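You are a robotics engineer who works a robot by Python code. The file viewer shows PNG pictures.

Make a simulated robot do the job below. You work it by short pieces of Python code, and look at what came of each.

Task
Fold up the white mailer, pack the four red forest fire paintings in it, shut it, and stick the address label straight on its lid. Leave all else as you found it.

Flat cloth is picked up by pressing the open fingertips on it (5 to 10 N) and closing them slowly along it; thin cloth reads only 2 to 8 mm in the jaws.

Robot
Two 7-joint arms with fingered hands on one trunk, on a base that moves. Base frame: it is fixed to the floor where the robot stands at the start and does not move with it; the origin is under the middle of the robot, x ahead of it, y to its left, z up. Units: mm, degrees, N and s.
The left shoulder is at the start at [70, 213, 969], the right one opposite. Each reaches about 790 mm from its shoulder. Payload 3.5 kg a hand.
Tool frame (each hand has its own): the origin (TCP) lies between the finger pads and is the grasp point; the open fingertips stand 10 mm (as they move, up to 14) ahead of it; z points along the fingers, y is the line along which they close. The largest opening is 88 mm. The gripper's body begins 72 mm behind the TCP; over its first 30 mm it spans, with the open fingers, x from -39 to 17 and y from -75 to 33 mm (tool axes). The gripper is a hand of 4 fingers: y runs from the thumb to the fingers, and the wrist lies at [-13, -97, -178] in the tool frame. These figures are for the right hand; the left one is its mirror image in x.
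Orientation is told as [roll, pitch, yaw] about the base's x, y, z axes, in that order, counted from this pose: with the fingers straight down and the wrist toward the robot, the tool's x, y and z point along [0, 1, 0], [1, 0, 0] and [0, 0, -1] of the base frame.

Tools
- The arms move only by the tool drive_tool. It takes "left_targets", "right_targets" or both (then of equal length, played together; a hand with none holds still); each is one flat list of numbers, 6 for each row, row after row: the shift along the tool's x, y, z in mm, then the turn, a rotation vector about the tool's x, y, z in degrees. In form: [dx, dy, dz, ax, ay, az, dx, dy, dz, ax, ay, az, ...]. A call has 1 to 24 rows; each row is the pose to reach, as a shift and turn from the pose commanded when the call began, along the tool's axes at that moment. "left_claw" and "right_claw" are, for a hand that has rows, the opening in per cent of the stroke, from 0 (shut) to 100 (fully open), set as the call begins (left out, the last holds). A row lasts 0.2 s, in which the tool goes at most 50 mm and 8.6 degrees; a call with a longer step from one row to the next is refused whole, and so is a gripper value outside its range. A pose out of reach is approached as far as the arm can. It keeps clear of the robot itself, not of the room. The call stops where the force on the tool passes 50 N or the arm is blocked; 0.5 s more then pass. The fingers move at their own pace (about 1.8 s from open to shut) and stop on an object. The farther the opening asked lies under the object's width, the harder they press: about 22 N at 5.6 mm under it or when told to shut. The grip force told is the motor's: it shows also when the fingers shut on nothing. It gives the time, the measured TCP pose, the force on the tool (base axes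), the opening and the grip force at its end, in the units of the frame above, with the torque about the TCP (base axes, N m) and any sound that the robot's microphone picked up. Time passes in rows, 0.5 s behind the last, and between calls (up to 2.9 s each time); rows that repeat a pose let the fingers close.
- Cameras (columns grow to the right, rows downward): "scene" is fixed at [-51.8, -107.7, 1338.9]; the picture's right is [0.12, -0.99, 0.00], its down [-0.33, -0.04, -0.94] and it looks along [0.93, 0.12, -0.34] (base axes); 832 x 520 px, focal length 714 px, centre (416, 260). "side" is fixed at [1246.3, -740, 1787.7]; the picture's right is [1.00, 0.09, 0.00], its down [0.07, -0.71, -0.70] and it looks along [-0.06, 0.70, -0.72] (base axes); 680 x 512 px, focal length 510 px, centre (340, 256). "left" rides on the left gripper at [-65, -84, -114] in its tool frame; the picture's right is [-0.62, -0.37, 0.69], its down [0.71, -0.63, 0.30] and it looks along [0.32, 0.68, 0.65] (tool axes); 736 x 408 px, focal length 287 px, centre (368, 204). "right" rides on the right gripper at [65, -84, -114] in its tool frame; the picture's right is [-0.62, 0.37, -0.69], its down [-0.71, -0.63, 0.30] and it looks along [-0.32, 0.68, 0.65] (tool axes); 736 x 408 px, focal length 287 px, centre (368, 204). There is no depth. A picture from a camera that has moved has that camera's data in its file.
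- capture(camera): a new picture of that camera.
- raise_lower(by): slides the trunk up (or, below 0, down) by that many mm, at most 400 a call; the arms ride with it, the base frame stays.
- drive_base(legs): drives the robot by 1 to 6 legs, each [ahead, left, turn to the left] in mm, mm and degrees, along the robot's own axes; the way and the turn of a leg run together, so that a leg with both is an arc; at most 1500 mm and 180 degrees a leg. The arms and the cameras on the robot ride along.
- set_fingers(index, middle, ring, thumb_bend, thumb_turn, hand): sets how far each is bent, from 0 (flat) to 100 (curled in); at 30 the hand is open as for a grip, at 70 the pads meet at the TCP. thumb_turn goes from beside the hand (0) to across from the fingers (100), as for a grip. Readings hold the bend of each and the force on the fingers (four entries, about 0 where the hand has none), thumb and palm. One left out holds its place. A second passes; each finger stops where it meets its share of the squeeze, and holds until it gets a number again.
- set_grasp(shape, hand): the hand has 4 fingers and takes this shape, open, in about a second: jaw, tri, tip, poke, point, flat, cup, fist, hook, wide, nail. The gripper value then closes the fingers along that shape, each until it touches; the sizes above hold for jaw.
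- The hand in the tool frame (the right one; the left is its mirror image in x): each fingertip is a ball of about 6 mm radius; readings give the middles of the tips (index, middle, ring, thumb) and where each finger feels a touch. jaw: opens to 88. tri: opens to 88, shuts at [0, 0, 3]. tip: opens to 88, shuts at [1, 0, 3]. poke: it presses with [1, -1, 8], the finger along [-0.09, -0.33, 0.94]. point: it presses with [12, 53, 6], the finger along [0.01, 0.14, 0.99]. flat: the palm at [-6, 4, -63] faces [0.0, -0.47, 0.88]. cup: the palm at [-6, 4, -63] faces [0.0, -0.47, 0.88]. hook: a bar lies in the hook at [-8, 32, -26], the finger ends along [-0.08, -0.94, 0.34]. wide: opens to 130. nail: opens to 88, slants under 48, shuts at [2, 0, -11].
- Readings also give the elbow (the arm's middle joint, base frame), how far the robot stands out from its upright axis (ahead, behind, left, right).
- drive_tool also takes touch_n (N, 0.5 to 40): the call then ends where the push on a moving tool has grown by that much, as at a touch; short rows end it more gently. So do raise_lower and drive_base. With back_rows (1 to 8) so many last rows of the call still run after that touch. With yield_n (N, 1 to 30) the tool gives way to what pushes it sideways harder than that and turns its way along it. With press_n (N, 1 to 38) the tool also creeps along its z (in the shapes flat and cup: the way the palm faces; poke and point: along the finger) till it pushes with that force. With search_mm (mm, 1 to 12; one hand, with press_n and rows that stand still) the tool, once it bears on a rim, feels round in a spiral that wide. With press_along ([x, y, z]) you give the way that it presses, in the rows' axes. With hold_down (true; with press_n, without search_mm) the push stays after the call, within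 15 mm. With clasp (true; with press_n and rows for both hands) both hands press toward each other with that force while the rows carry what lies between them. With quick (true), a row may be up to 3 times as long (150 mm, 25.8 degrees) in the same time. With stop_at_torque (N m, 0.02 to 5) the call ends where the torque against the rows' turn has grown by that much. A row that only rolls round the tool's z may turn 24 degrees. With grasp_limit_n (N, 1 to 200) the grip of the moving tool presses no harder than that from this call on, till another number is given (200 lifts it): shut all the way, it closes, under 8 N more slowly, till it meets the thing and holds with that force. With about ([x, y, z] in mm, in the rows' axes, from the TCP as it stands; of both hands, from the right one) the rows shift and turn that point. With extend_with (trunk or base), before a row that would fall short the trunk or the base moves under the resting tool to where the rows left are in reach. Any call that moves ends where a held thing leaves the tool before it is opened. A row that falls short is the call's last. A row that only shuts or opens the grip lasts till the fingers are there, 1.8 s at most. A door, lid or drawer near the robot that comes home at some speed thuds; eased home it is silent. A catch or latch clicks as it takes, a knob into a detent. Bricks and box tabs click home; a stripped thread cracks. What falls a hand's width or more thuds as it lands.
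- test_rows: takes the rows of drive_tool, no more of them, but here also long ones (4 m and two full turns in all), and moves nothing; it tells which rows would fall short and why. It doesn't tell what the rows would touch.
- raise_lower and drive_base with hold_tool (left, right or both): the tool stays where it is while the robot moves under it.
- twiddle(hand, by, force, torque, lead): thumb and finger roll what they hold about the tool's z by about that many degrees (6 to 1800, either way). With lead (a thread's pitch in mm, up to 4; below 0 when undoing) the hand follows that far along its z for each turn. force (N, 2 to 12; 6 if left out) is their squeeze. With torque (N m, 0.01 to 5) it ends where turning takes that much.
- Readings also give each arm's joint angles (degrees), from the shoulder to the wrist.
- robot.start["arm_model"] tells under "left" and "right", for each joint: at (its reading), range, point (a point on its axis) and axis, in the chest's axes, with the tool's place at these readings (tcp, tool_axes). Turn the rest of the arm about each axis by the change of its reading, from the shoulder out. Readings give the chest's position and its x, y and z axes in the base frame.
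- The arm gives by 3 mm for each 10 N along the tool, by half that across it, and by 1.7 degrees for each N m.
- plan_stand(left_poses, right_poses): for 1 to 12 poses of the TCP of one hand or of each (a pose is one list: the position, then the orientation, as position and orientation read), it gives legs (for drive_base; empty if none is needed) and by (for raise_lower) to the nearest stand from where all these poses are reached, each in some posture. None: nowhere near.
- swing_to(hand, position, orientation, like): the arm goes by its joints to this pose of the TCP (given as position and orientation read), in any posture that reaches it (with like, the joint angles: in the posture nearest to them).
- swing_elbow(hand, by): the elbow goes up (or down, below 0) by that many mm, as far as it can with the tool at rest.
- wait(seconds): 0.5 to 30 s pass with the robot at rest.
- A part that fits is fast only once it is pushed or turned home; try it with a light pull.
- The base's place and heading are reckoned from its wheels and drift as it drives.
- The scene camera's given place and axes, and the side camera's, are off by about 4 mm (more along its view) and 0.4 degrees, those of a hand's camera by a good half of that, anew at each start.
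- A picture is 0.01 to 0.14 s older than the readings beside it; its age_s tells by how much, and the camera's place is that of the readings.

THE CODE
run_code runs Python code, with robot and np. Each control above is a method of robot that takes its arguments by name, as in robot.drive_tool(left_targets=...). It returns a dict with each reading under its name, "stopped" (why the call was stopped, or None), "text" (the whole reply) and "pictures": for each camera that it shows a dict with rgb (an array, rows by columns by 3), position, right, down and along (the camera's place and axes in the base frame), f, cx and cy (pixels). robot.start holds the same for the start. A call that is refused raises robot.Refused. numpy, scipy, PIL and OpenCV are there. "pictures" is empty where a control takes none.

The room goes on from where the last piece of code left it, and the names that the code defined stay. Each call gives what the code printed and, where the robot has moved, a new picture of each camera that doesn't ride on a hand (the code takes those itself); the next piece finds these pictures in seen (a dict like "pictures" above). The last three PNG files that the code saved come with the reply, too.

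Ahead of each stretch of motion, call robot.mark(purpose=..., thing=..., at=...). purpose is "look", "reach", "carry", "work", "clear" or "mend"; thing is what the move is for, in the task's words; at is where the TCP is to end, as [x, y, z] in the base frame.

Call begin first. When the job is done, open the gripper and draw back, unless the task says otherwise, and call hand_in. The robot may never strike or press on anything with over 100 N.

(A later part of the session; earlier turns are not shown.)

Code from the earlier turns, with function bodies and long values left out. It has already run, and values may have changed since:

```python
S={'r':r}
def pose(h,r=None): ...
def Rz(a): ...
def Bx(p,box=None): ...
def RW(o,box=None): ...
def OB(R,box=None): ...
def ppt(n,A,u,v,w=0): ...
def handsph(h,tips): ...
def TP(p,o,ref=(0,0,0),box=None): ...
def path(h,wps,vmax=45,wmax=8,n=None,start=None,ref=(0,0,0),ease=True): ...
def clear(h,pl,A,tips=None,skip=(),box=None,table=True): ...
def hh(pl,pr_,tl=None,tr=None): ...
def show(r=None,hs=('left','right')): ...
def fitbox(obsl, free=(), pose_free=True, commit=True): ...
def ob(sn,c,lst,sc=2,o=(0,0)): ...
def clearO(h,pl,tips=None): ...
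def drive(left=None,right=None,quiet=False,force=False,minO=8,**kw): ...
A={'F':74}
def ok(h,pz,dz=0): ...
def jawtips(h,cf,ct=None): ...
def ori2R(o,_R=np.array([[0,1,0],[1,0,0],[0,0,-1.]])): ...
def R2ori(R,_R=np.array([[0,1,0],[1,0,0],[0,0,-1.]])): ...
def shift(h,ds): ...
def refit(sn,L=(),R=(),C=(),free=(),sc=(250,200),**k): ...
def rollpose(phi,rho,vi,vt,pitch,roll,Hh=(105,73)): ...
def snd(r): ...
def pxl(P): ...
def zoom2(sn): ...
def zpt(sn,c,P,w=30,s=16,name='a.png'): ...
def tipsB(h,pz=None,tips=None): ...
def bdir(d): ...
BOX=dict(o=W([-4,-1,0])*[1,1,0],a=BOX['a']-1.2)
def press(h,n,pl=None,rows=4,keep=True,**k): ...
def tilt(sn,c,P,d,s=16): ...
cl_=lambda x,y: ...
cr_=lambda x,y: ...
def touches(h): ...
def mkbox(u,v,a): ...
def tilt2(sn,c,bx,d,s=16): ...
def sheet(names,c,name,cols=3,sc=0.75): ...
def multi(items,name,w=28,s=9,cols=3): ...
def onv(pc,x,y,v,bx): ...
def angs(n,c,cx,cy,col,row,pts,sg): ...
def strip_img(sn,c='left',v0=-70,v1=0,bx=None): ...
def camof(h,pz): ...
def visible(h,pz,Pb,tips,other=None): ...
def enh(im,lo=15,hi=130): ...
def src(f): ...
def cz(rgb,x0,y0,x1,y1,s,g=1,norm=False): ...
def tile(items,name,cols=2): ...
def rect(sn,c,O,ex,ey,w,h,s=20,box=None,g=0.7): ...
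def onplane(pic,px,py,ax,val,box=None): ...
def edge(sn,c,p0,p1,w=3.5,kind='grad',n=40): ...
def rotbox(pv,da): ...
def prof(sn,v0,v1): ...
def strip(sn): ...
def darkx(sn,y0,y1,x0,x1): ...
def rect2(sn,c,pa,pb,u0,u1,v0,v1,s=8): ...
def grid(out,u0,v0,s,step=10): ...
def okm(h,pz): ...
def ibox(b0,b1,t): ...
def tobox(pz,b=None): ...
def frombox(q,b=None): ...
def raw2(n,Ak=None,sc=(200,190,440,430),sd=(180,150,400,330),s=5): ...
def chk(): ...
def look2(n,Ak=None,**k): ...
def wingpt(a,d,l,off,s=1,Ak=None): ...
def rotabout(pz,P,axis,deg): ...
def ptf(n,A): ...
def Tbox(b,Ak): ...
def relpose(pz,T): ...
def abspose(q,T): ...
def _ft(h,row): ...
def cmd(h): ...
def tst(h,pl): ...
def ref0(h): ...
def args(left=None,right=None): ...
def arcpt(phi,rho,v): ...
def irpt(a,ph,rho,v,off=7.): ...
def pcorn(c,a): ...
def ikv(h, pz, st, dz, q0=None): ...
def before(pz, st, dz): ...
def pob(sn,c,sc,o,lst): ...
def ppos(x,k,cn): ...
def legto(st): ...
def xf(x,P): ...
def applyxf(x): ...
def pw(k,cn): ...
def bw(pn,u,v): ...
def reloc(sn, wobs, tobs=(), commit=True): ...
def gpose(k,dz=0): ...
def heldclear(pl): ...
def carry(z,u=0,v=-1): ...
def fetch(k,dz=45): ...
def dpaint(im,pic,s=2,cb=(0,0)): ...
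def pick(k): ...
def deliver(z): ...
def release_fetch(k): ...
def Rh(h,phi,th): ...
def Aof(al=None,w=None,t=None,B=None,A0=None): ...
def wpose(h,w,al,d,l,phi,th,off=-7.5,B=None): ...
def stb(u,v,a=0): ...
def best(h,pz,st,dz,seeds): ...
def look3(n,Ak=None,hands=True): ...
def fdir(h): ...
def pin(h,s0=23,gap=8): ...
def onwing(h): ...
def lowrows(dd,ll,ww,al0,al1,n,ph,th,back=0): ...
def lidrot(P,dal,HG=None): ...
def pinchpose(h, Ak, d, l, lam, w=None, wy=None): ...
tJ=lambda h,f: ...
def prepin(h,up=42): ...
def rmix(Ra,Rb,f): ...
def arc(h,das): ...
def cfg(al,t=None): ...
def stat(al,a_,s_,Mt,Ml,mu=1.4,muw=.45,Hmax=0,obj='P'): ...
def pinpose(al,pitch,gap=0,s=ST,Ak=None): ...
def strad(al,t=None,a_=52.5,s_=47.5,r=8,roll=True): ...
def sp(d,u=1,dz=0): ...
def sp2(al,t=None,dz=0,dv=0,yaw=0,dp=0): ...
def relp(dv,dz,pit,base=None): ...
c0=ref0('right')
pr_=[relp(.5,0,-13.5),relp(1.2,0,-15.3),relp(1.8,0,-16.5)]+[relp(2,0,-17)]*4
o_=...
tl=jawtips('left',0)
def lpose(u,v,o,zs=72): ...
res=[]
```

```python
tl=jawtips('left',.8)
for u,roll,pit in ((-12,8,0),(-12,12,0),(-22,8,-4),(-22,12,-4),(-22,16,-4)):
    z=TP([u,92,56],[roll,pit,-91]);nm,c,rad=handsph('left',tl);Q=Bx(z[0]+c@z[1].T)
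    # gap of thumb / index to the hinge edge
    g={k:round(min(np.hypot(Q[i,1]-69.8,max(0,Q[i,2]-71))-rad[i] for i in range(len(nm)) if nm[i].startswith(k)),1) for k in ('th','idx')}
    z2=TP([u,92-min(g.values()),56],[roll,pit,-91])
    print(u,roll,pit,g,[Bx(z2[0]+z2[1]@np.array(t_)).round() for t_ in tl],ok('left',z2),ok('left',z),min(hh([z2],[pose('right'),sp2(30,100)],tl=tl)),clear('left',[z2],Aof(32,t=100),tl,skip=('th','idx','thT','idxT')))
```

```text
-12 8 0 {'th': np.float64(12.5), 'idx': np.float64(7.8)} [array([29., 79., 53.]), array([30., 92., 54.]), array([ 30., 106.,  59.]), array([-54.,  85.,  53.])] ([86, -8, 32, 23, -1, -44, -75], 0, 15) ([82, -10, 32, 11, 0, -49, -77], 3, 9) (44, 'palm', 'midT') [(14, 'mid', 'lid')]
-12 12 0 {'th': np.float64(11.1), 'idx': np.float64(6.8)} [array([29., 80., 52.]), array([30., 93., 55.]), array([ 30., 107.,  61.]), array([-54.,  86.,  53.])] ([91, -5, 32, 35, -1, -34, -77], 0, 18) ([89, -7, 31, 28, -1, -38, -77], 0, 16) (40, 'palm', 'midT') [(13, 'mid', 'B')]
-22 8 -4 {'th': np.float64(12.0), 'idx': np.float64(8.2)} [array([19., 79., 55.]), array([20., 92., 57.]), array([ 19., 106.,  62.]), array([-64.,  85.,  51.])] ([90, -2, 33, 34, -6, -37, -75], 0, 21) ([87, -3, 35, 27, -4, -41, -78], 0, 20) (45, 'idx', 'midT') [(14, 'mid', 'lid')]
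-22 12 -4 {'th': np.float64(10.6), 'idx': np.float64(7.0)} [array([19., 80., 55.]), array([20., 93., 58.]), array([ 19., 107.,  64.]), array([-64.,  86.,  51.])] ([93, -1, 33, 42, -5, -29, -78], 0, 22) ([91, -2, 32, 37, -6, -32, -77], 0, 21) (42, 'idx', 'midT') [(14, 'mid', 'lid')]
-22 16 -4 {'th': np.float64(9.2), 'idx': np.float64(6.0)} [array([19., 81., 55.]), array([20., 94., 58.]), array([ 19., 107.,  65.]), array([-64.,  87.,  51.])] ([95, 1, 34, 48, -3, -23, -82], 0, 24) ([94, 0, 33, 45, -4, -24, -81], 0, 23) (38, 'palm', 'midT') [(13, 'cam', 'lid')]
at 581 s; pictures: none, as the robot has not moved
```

```python
oL=[10,-2,-88.5]
w=[TP([-85,80,128],[11,-1,-92]),TP([-26,97,88],oL),TP([-20,94,55],oL)]
pl=path('left',w)
print(len(pl),[c[0] for c in clear('left',pl,A,tl)],min(hh(pl,[pose('right')],tl=tl)),tst('left',pl),min(clearO('left',pl,tl)))
robot.mark(purpose='reach',thing='rear wall of the mailer, to steady it',at=TP([-20,86,55],oL)[0].tolist())
drive(left=pl,left_claw=80)
if S['r']['stopped'] is None:
    drive(left=[TP([-20,v,55],oL) for v in (91,89,87,85,83,81)],touch_n=1.5);show(hs=('right',))
look3('n12')
```

```text
7 [69, 61, 56, 48, 34, 19, 11] (87, 'idx', 'midT') every row is in reach (116, 'thT', 'rack')
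t 583.8 stopped None {}
left tcp [-18.9  94.9  53.4] ori [ 10.   -2.2 -88.6] F [-0.   0.1 -0.3] w 71.0 ff [0.0, 0.0, 0.0, 0.1, 0.0, 0.1] 
   idx [21.6 91.  51.9] th [-60.5  94.7  49.2] q [ 90  -6  19  31 -16 -34 -60]
{'right_touch': [[4.1, 41.4, 6.9], [-9.7, 47.6, 8.9], None, [-0.4, -39.9, 7.3]], "left joints allow a turn about the tool's z of": [0.0, -90.0], 'stops so far': 1}
t 585.8 stopped stopped in row 6 (left hand): the force on the tool changed by as much as was asked; the commanded pose now lies on the row's line, as far along as the tool got {}
left tcp [-21.4  84.3  55.4] ori [ 10.   -2.1 -88.1] F [0.4 0.8 0. ] w 71.6 ff [0.3, 0.0, 0.0, 0.0, 0.2, 0.0] 
   idx [19.1 81.3 51.7] th [-62.1  84.3  51. ] q [ 95  -5  18  42 -17 -28 -59]
{'left_touch': [[-12.0, 39.5, -15.1], None, None, None], 'right_touch': [[4.7, 41.0, 8.3], [-10.3, 46.2, 10.5], None, [0.5, -41.6, 7.8]], "left joints allow a turn about the tool's z of": [10.0, -90.0], 'stops so far': 1, 'stopped in row 6 (left hand)': "the force on the tool changed by as much as was asked; the commanded pose now lies on the row's line, as far along as the tool got"}
t 585.8 stopped stopped in row 6 (left hand): the force on the tool changed by as much as was asked; the commanded pose now lies on the row's line, as far along as the tool got {}
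right tcp [ -2.1 -64.6  73.2] ori [  0.5 -17.1  -0.1] F [-0.3 -1.7  6.1] w 78.4 ff [1.6, 1.0, 0.0, 0.0, 4.2, 0.0] 
   idx [ -7.  -23.5  80.9] th [  -1.9 -103.5   58.1] q [120   3  19 115   3  46 -18]
{'left_touch': [[-12.0, 39.5, -15.1], None, None, None], 'right_touch': [[4.7, 41.0, 8.3], [-10.3, 46.2, 10.5], None, [0.5, -41.6, 7.8]], "left joints allow a turn about the tool's z of": [10.0, -90.0], 'stops so far': 1, 'stopped in row 6 (left hand)': "the force on the tool changed by as much as was asked; the commanded pose now lies on the row's line, as far along as the tool got"}
at 586 s; pictures: scene, side, b.png, c.png, a.png
```

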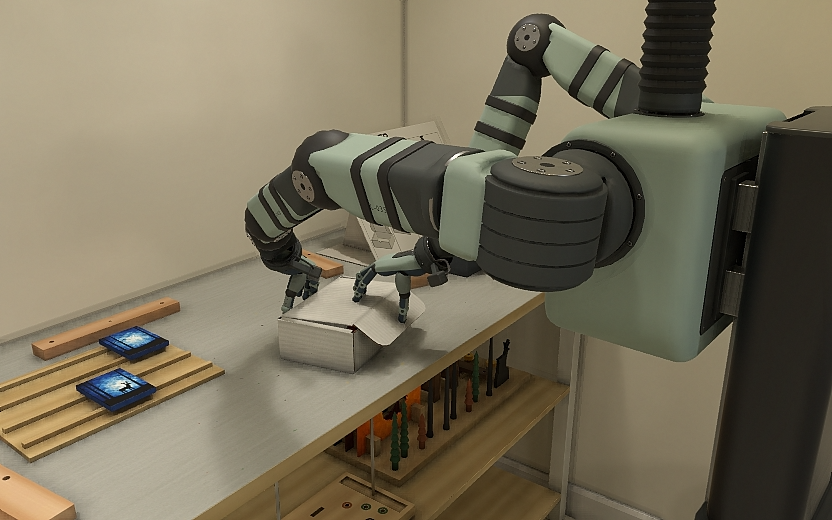

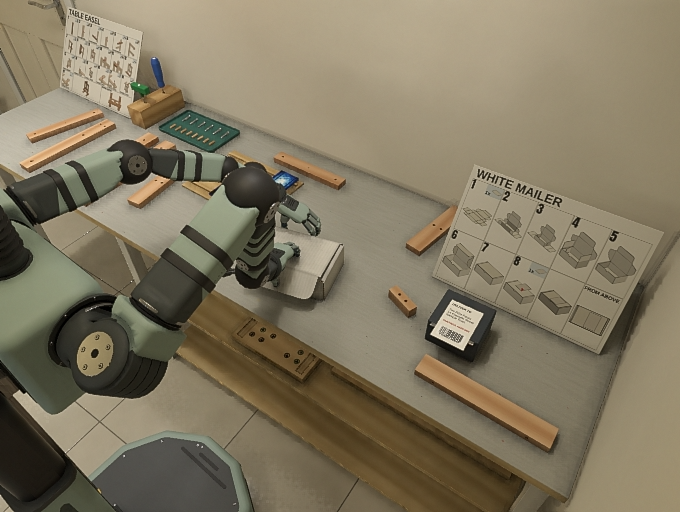

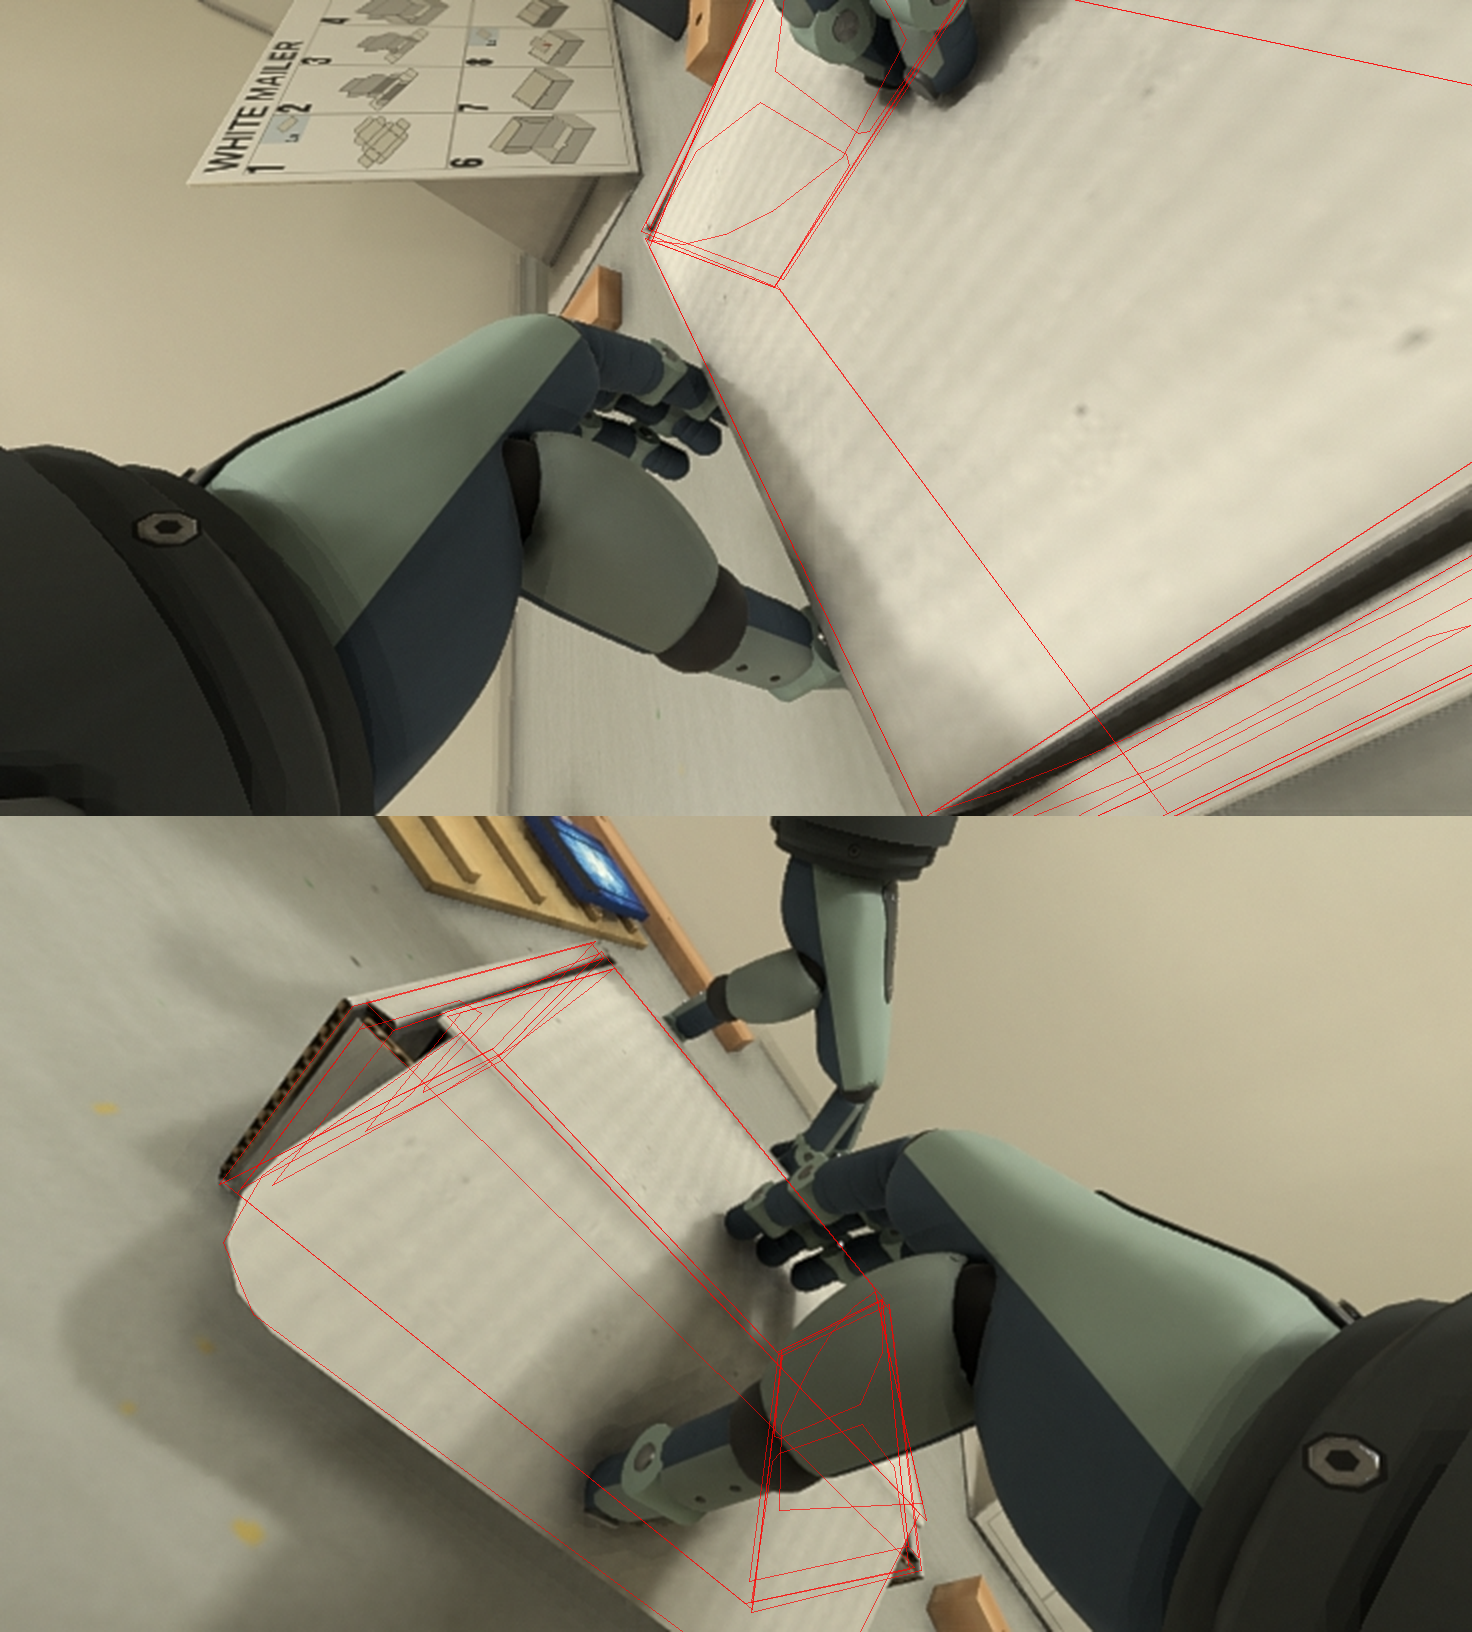

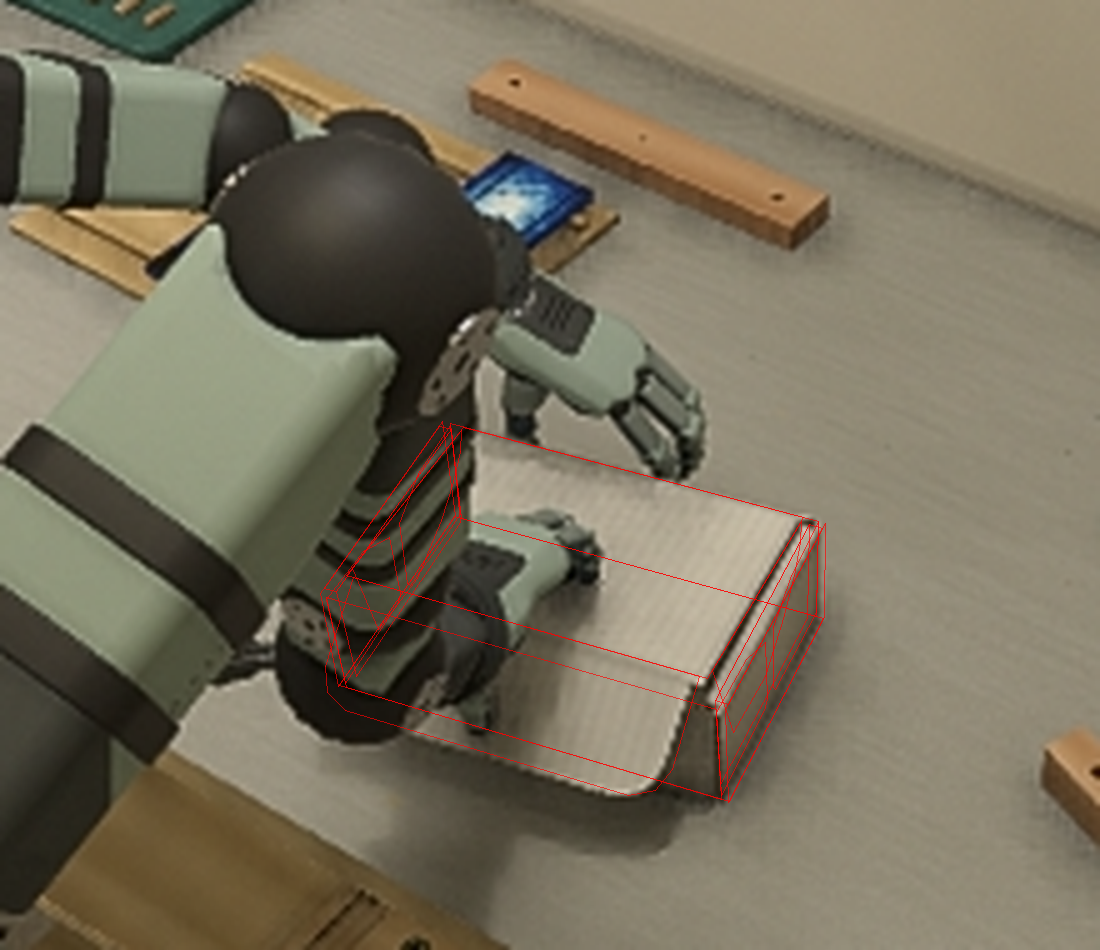

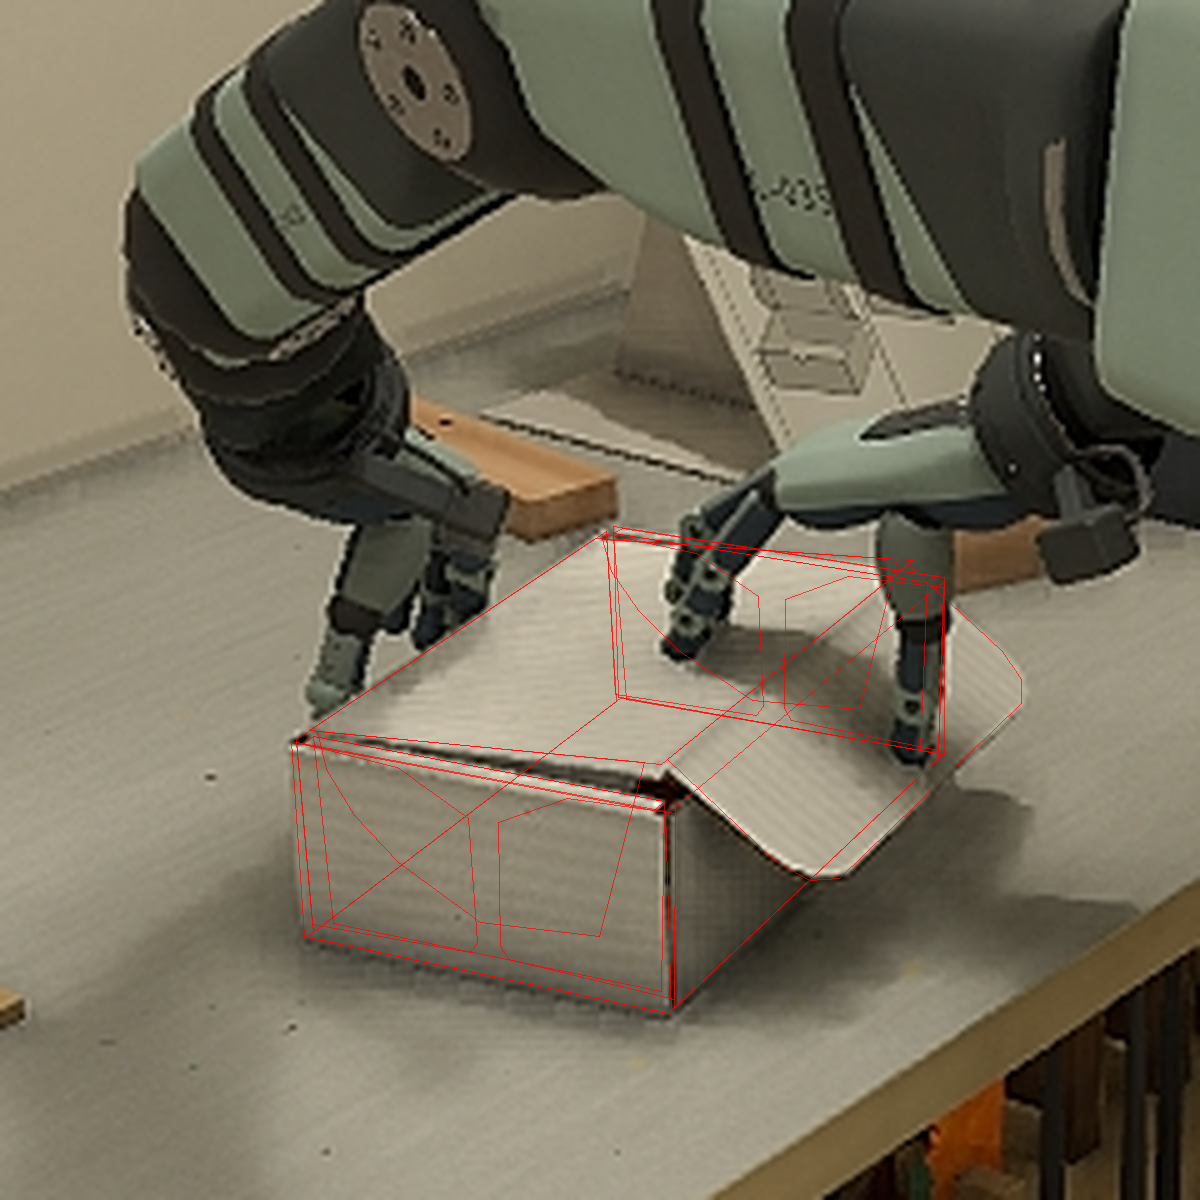

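```python
Wt=np.array([-71.3,72.0])
TB=np.array([0,-42.,2.8])
def thp(v,z,pit,u=-1): return TP([u,v,z],[0,pit,0],ref=TB)
c0=ref0('right');print(Bx(c0[0]+c0[1]@TB),OB(c0[1]),S['r']['right_fingertips'][3])
for al in (5,7,8,10,13,16,20,24,27):
    d=strad(al,a_=45,s_=50);print(al,round(d['t']),d['T'].round(1))
pr_=[thp(v,z,p) for v,z,p in ((-101,54.5,-18.5),(-98,55,-20.5),(-94.5,56,-22.5),(-91,57.5,-24),(-87.5,60,-24.5),(-84.5,63,-24.5),(-83,64.5,-24.5))]
l0=ref0('left');pl=[(l0[0]+Rz(BOX['a'])@np.array([0,-d,0]),l0[1]) for d in (1.5,3,3.5)]
print(tst('right',pr_))
robot.mark(purpose='work',thing='tuck flap of the mailer lid',at=pr_[-1][0].tolist())
drive(left=pl,right=pr_)
print(S['r']['right_fingertips'],S['r']['left_fingertips'])
look3('n13',Aof(13.5,t=74))
```

```text
[  -1.7 -102.3   56.6] [  0.2 -17.2   0.1] [-0.3, -41.6, 3.0]
5 41 [-103.4   59.3]
7 54 [-97.4  56.3]
8 59 [-94.9  56.3]
10 67 [-90.8  57.8]
13 75 [-86.2  62.2]
16 80 [-82.7  67.8]
20 86 [-78.7  76. ]
24 90 [-75.   84.4]
27 93 [-72.1  90.8]
every row is in reach
t 587.2 stopped stopped in row 5 (right hand): the held thing left the tool; the commanded pose is now the measured one {}
left tcp [-22.5  83.4  57.6] ori [  9.9  -2.1 -87.8] F [-0.8  2.2  0.4] w 67.4 ff [1.5, 0.0, 0.0, 0.0, 0.9, 0.0] 
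   idx [19.6 80.7 55.3] th [-63.1  81.9  53.9] q [ 96  -5  18  43 -17 -27 -59]
right tcp [  0.  -60.8  76.6] ori [  0.3 -22.   -0.2] F [ 0.5 -1.5  3.4] w 78.3 ff [0.0, 0.0, 0.0, 0.0, 3.8, 0.1] 
   idx [ -4.8 -18.2  89.9] th [  -0.3 -103.3   57.3] q [119   3  18 116  -2  53 -21]
{'left_touch': [[-12.5, 41.7, -13.9], None, None, [-7.1, -43.9, -17.1]], 'right_touch': [None, None, None, [0.4, -45.4, 7.0]], "left joints allow a turn about the tool's z of": [10.0, -90.0], "right joints allow a turn about the tool's z of": [0.0, -160.0], 'stops so far': 1, 'stopped in row 5 (right hand)': 'the held thing left the tool; the commanded pose is now the measured one'}
[[4.9, 44.4, 3.6], [-8.4, 44.2, 4.0], [-23.1, 44.6, -0.3], [0.2, -46.6, 1.9]] [[-4.9, 41.9, 3.0], [8.9, 41.1, 3.3], [23.0, 41.5, 1.0], [-0.3, -40.7, 2.2]]
at 587 s; pictures: scene, side, b.png, c.png, a.png
```

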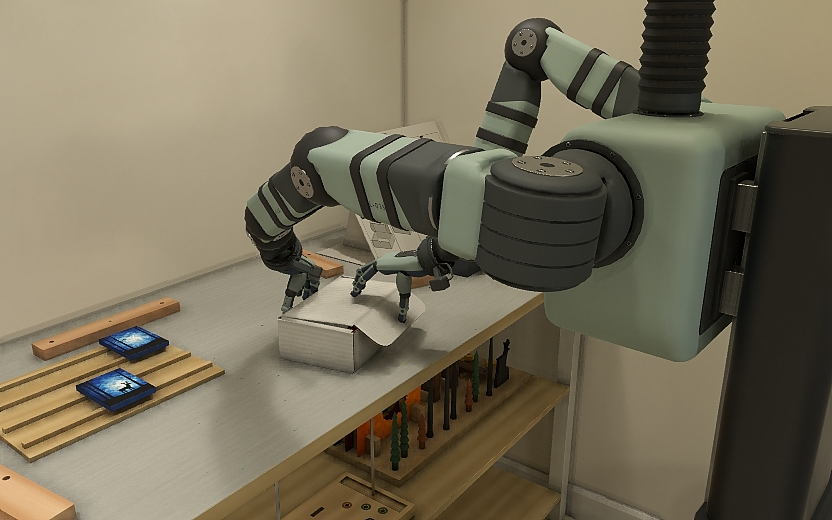

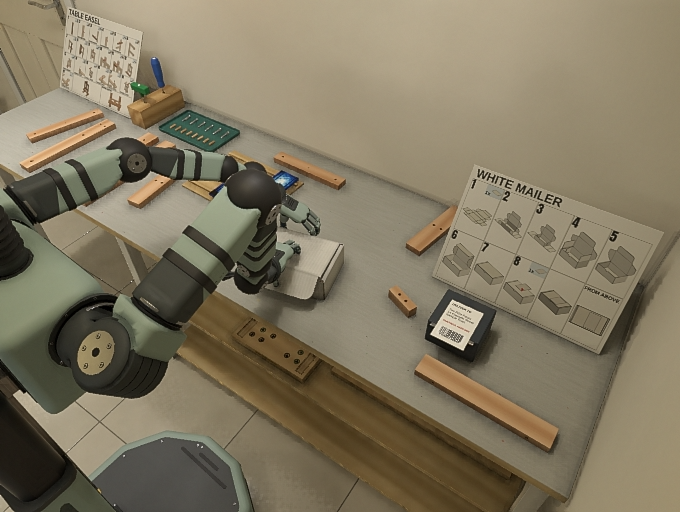

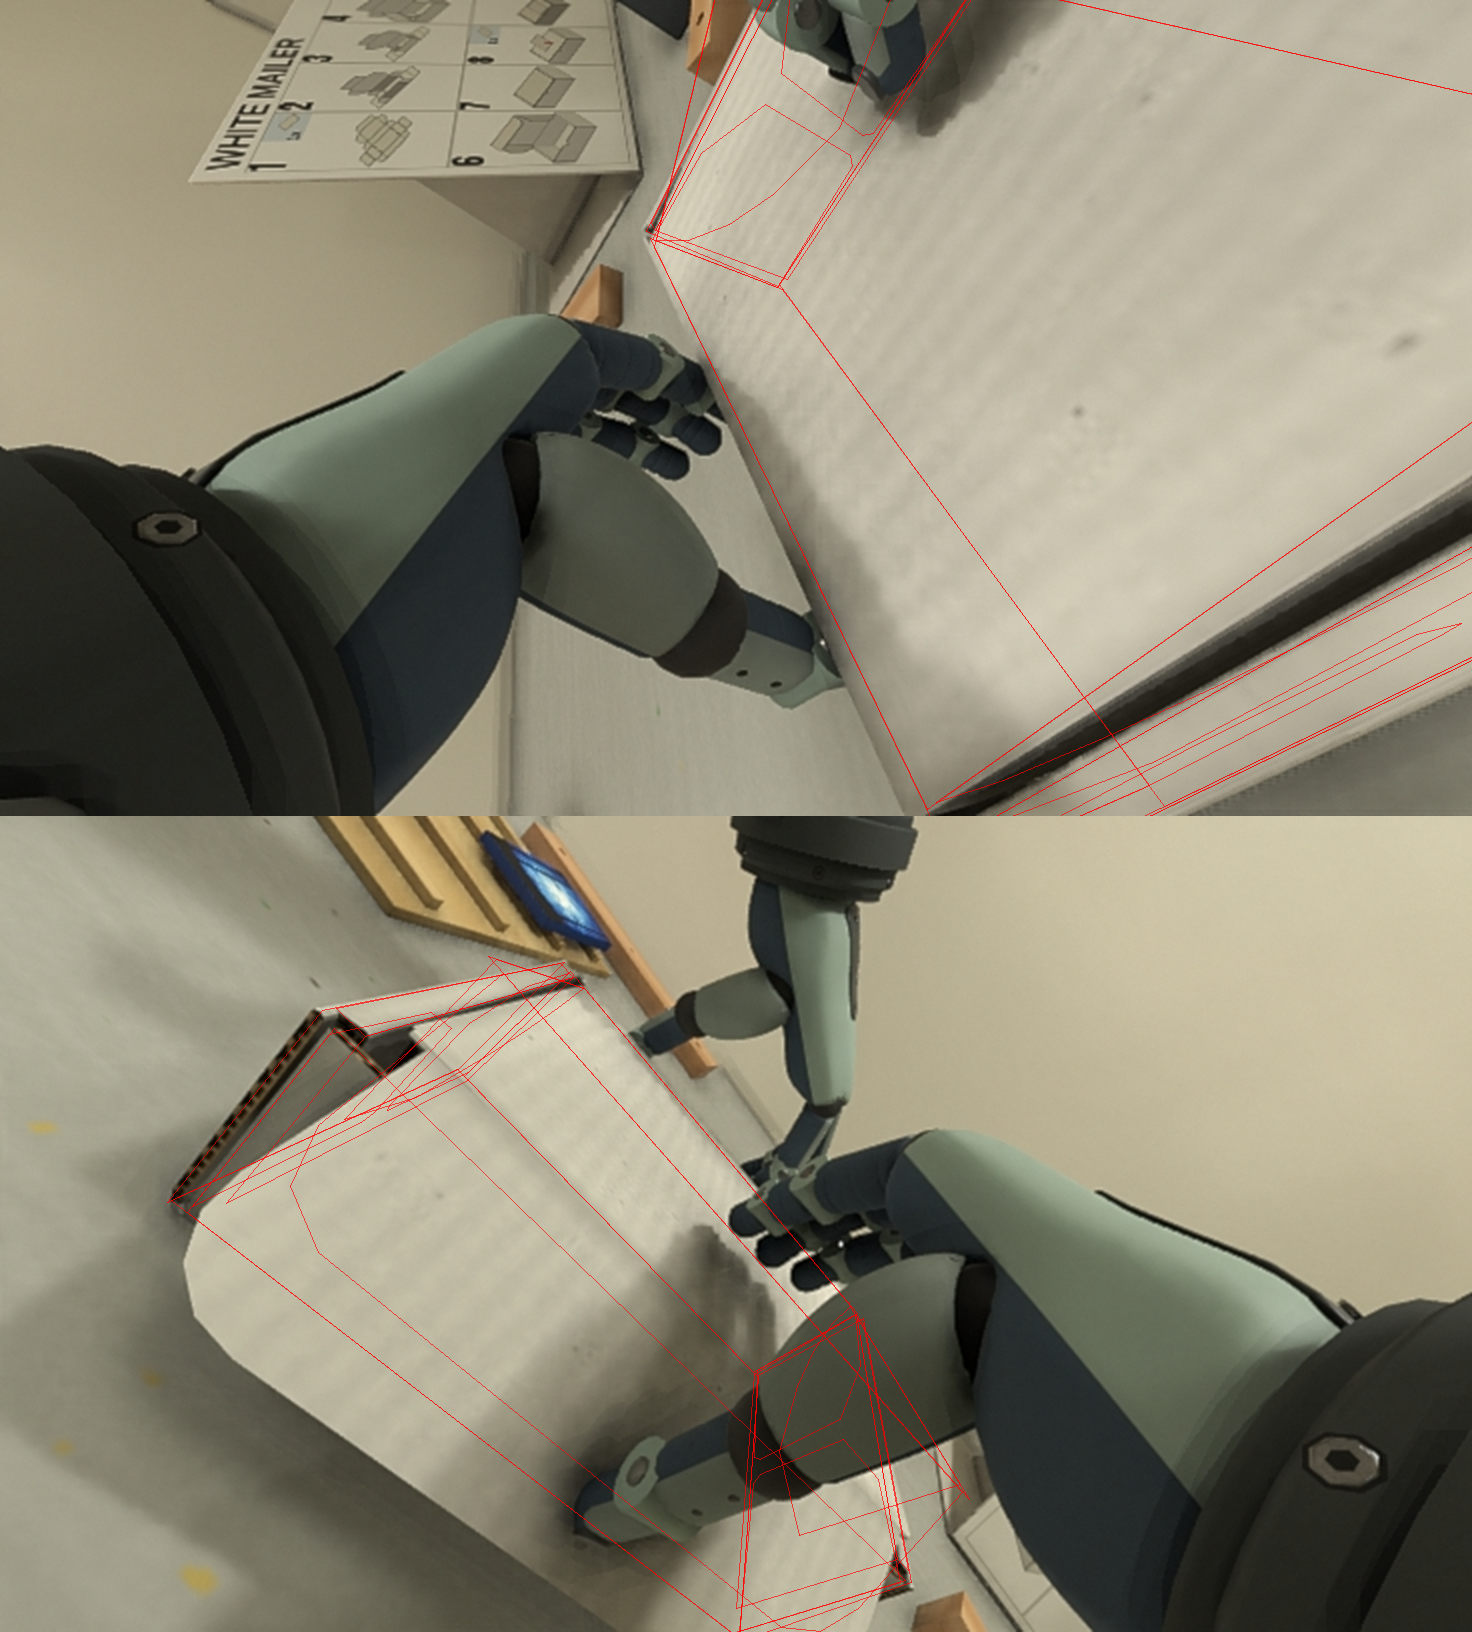

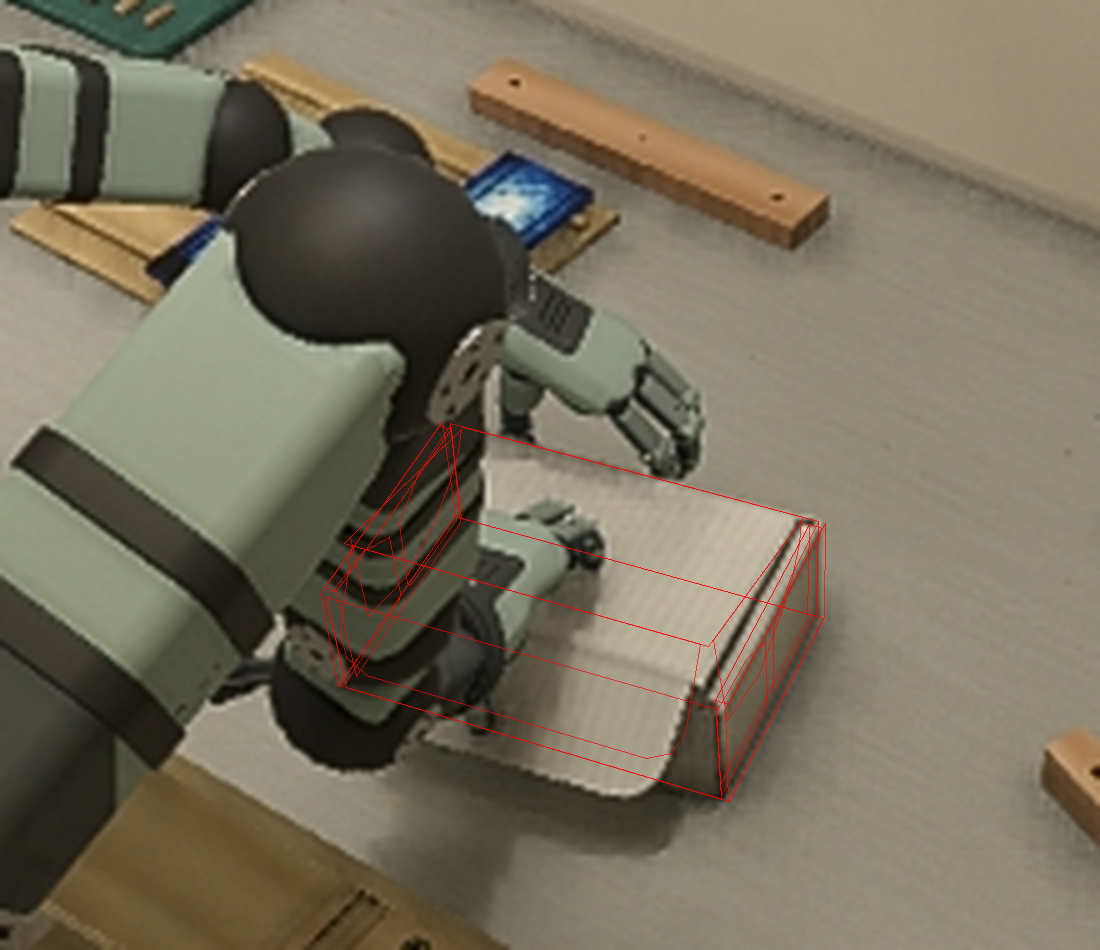

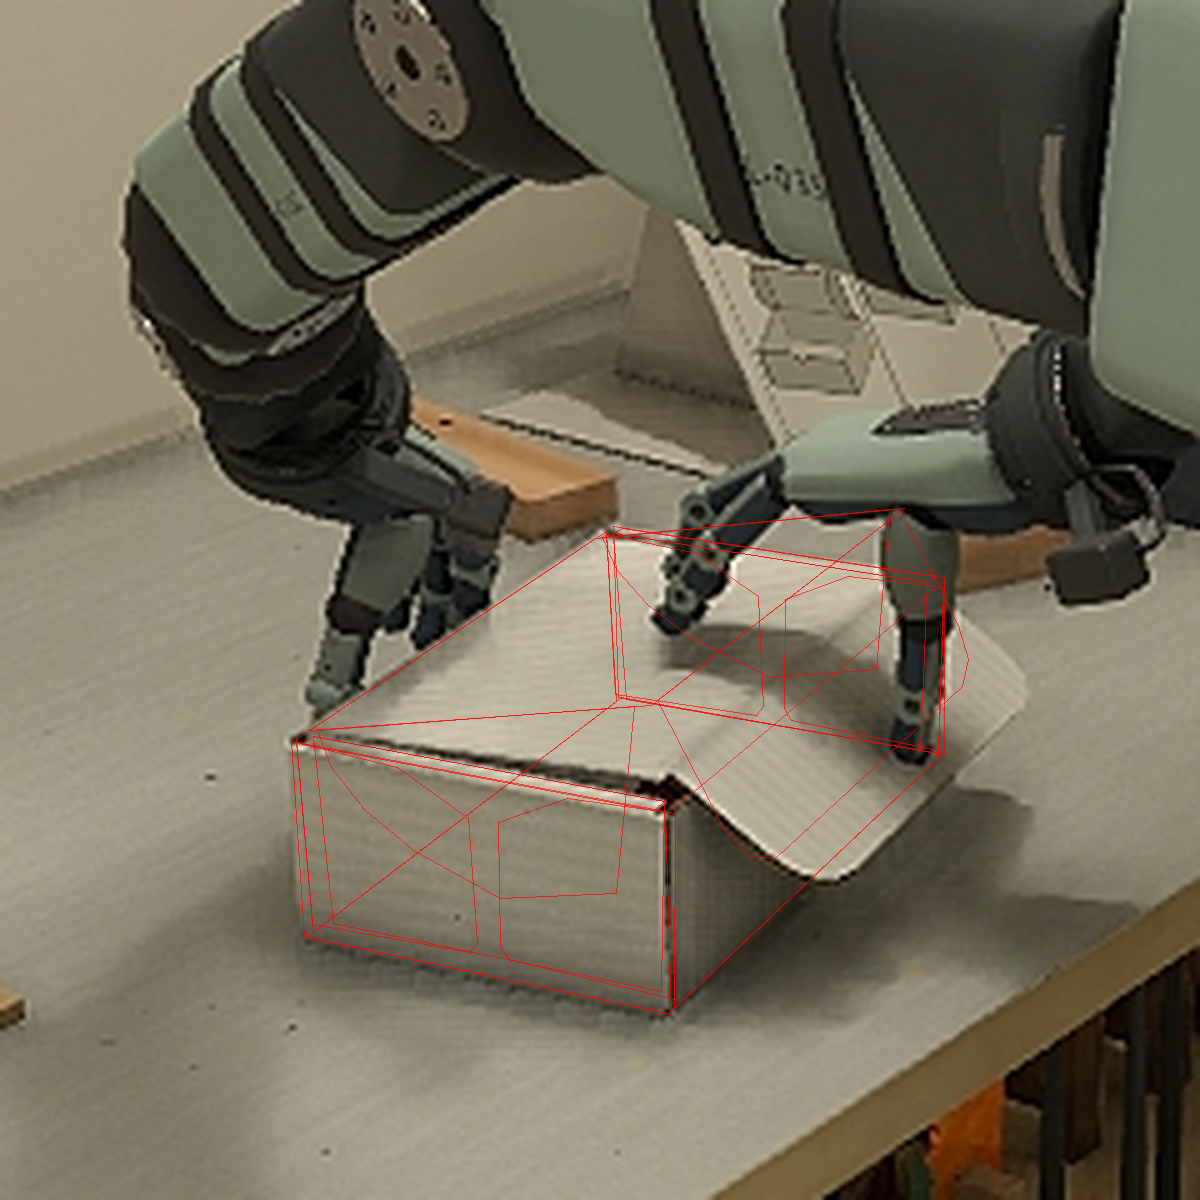

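```python
TB=np.array([0,-50.,.8])
c0=ref0('right');print(Bx(c0[0]+c0[1]@TB),OB(c0[1]))
pr_=[thp(v,z,p) for v,z,p in ((-102,55,-21.5),(-98.5,54.5,-21.5),(-95,55,-22),(-91.5,56.5,-22.5),(-88,58.5,-22.5),(-85,61.5,-22.5),(-82.5,64,-22.5))]
drive(right=pr_,right_claw=100);show(hs=('left',))
print(S['r']['right_fingertips'],S['r']['left_fingertips'])
look3('n14',Aof(13.5,t=74))
```

```text
[  -0.9 -104.8   55.9] [  0.4 -22.5  -0.2]
t 589.1 stopped None {}
right tcp [ -1.1 -40.3  84.6] ori [  0.  -21.6  -0.2] F [-0.8 -5.5  3.7] w 82.6 ff [0.1, 0.0, 0.1, 0.0, 6.2, 0.0] 
   idx [ -6.    6.2 101. ] th [ -1.4 -88.6  65.2] q [119   3  20 112   2  49 -19]
{'left_touch': [[-10.1, 39.7, -12.9], None, None, [-6.8, -37.8, -16.8]], 'right_touch': [None, None, None, [0.3, -51.9, 5.2]], "right joints allow a turn about the tool's z of": [200.0, -180.0], 'stops so far': 1}
t 589.1 stopped None {}
left tcp [-22.5  83.7  57.9] ori [ 10.   -2.2 -87.6] F [-1.3  4.7 -0.2] w 69.0 ff [3.6, 0.1, 0.0, 0.1, 1.0, 0.0] 
   idx [14.1 82.  54.7] th [-58.3  83.7  53.1] q [ 96  -5  18  43 -17 -27 -59]
{'left_touch': [[-10.1, 39.7, -12.9], None, None, [-6.8, -37.8, -16.8]], 'right_touch': [None, None, None, [0.3, -51.9, 5.2]], "right joints allow a turn about the tool's z of": [200.0, -180.0], 'stops so far': 1}
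[[5.1, 49.2, 1.8], [-8.9, 50.6, 2.9], [-23.0, 49.8, 0.1], [0.2, -52.1, 0.2]] [[-4.0, 36.4, 3.9], [8.9, 38.6, 4.1], [23.0, 41.5, 1.0], [0.9, -35.9, 3.6]]
at 589 s; pictures: scene, side, b.png, c.png, a.png
```

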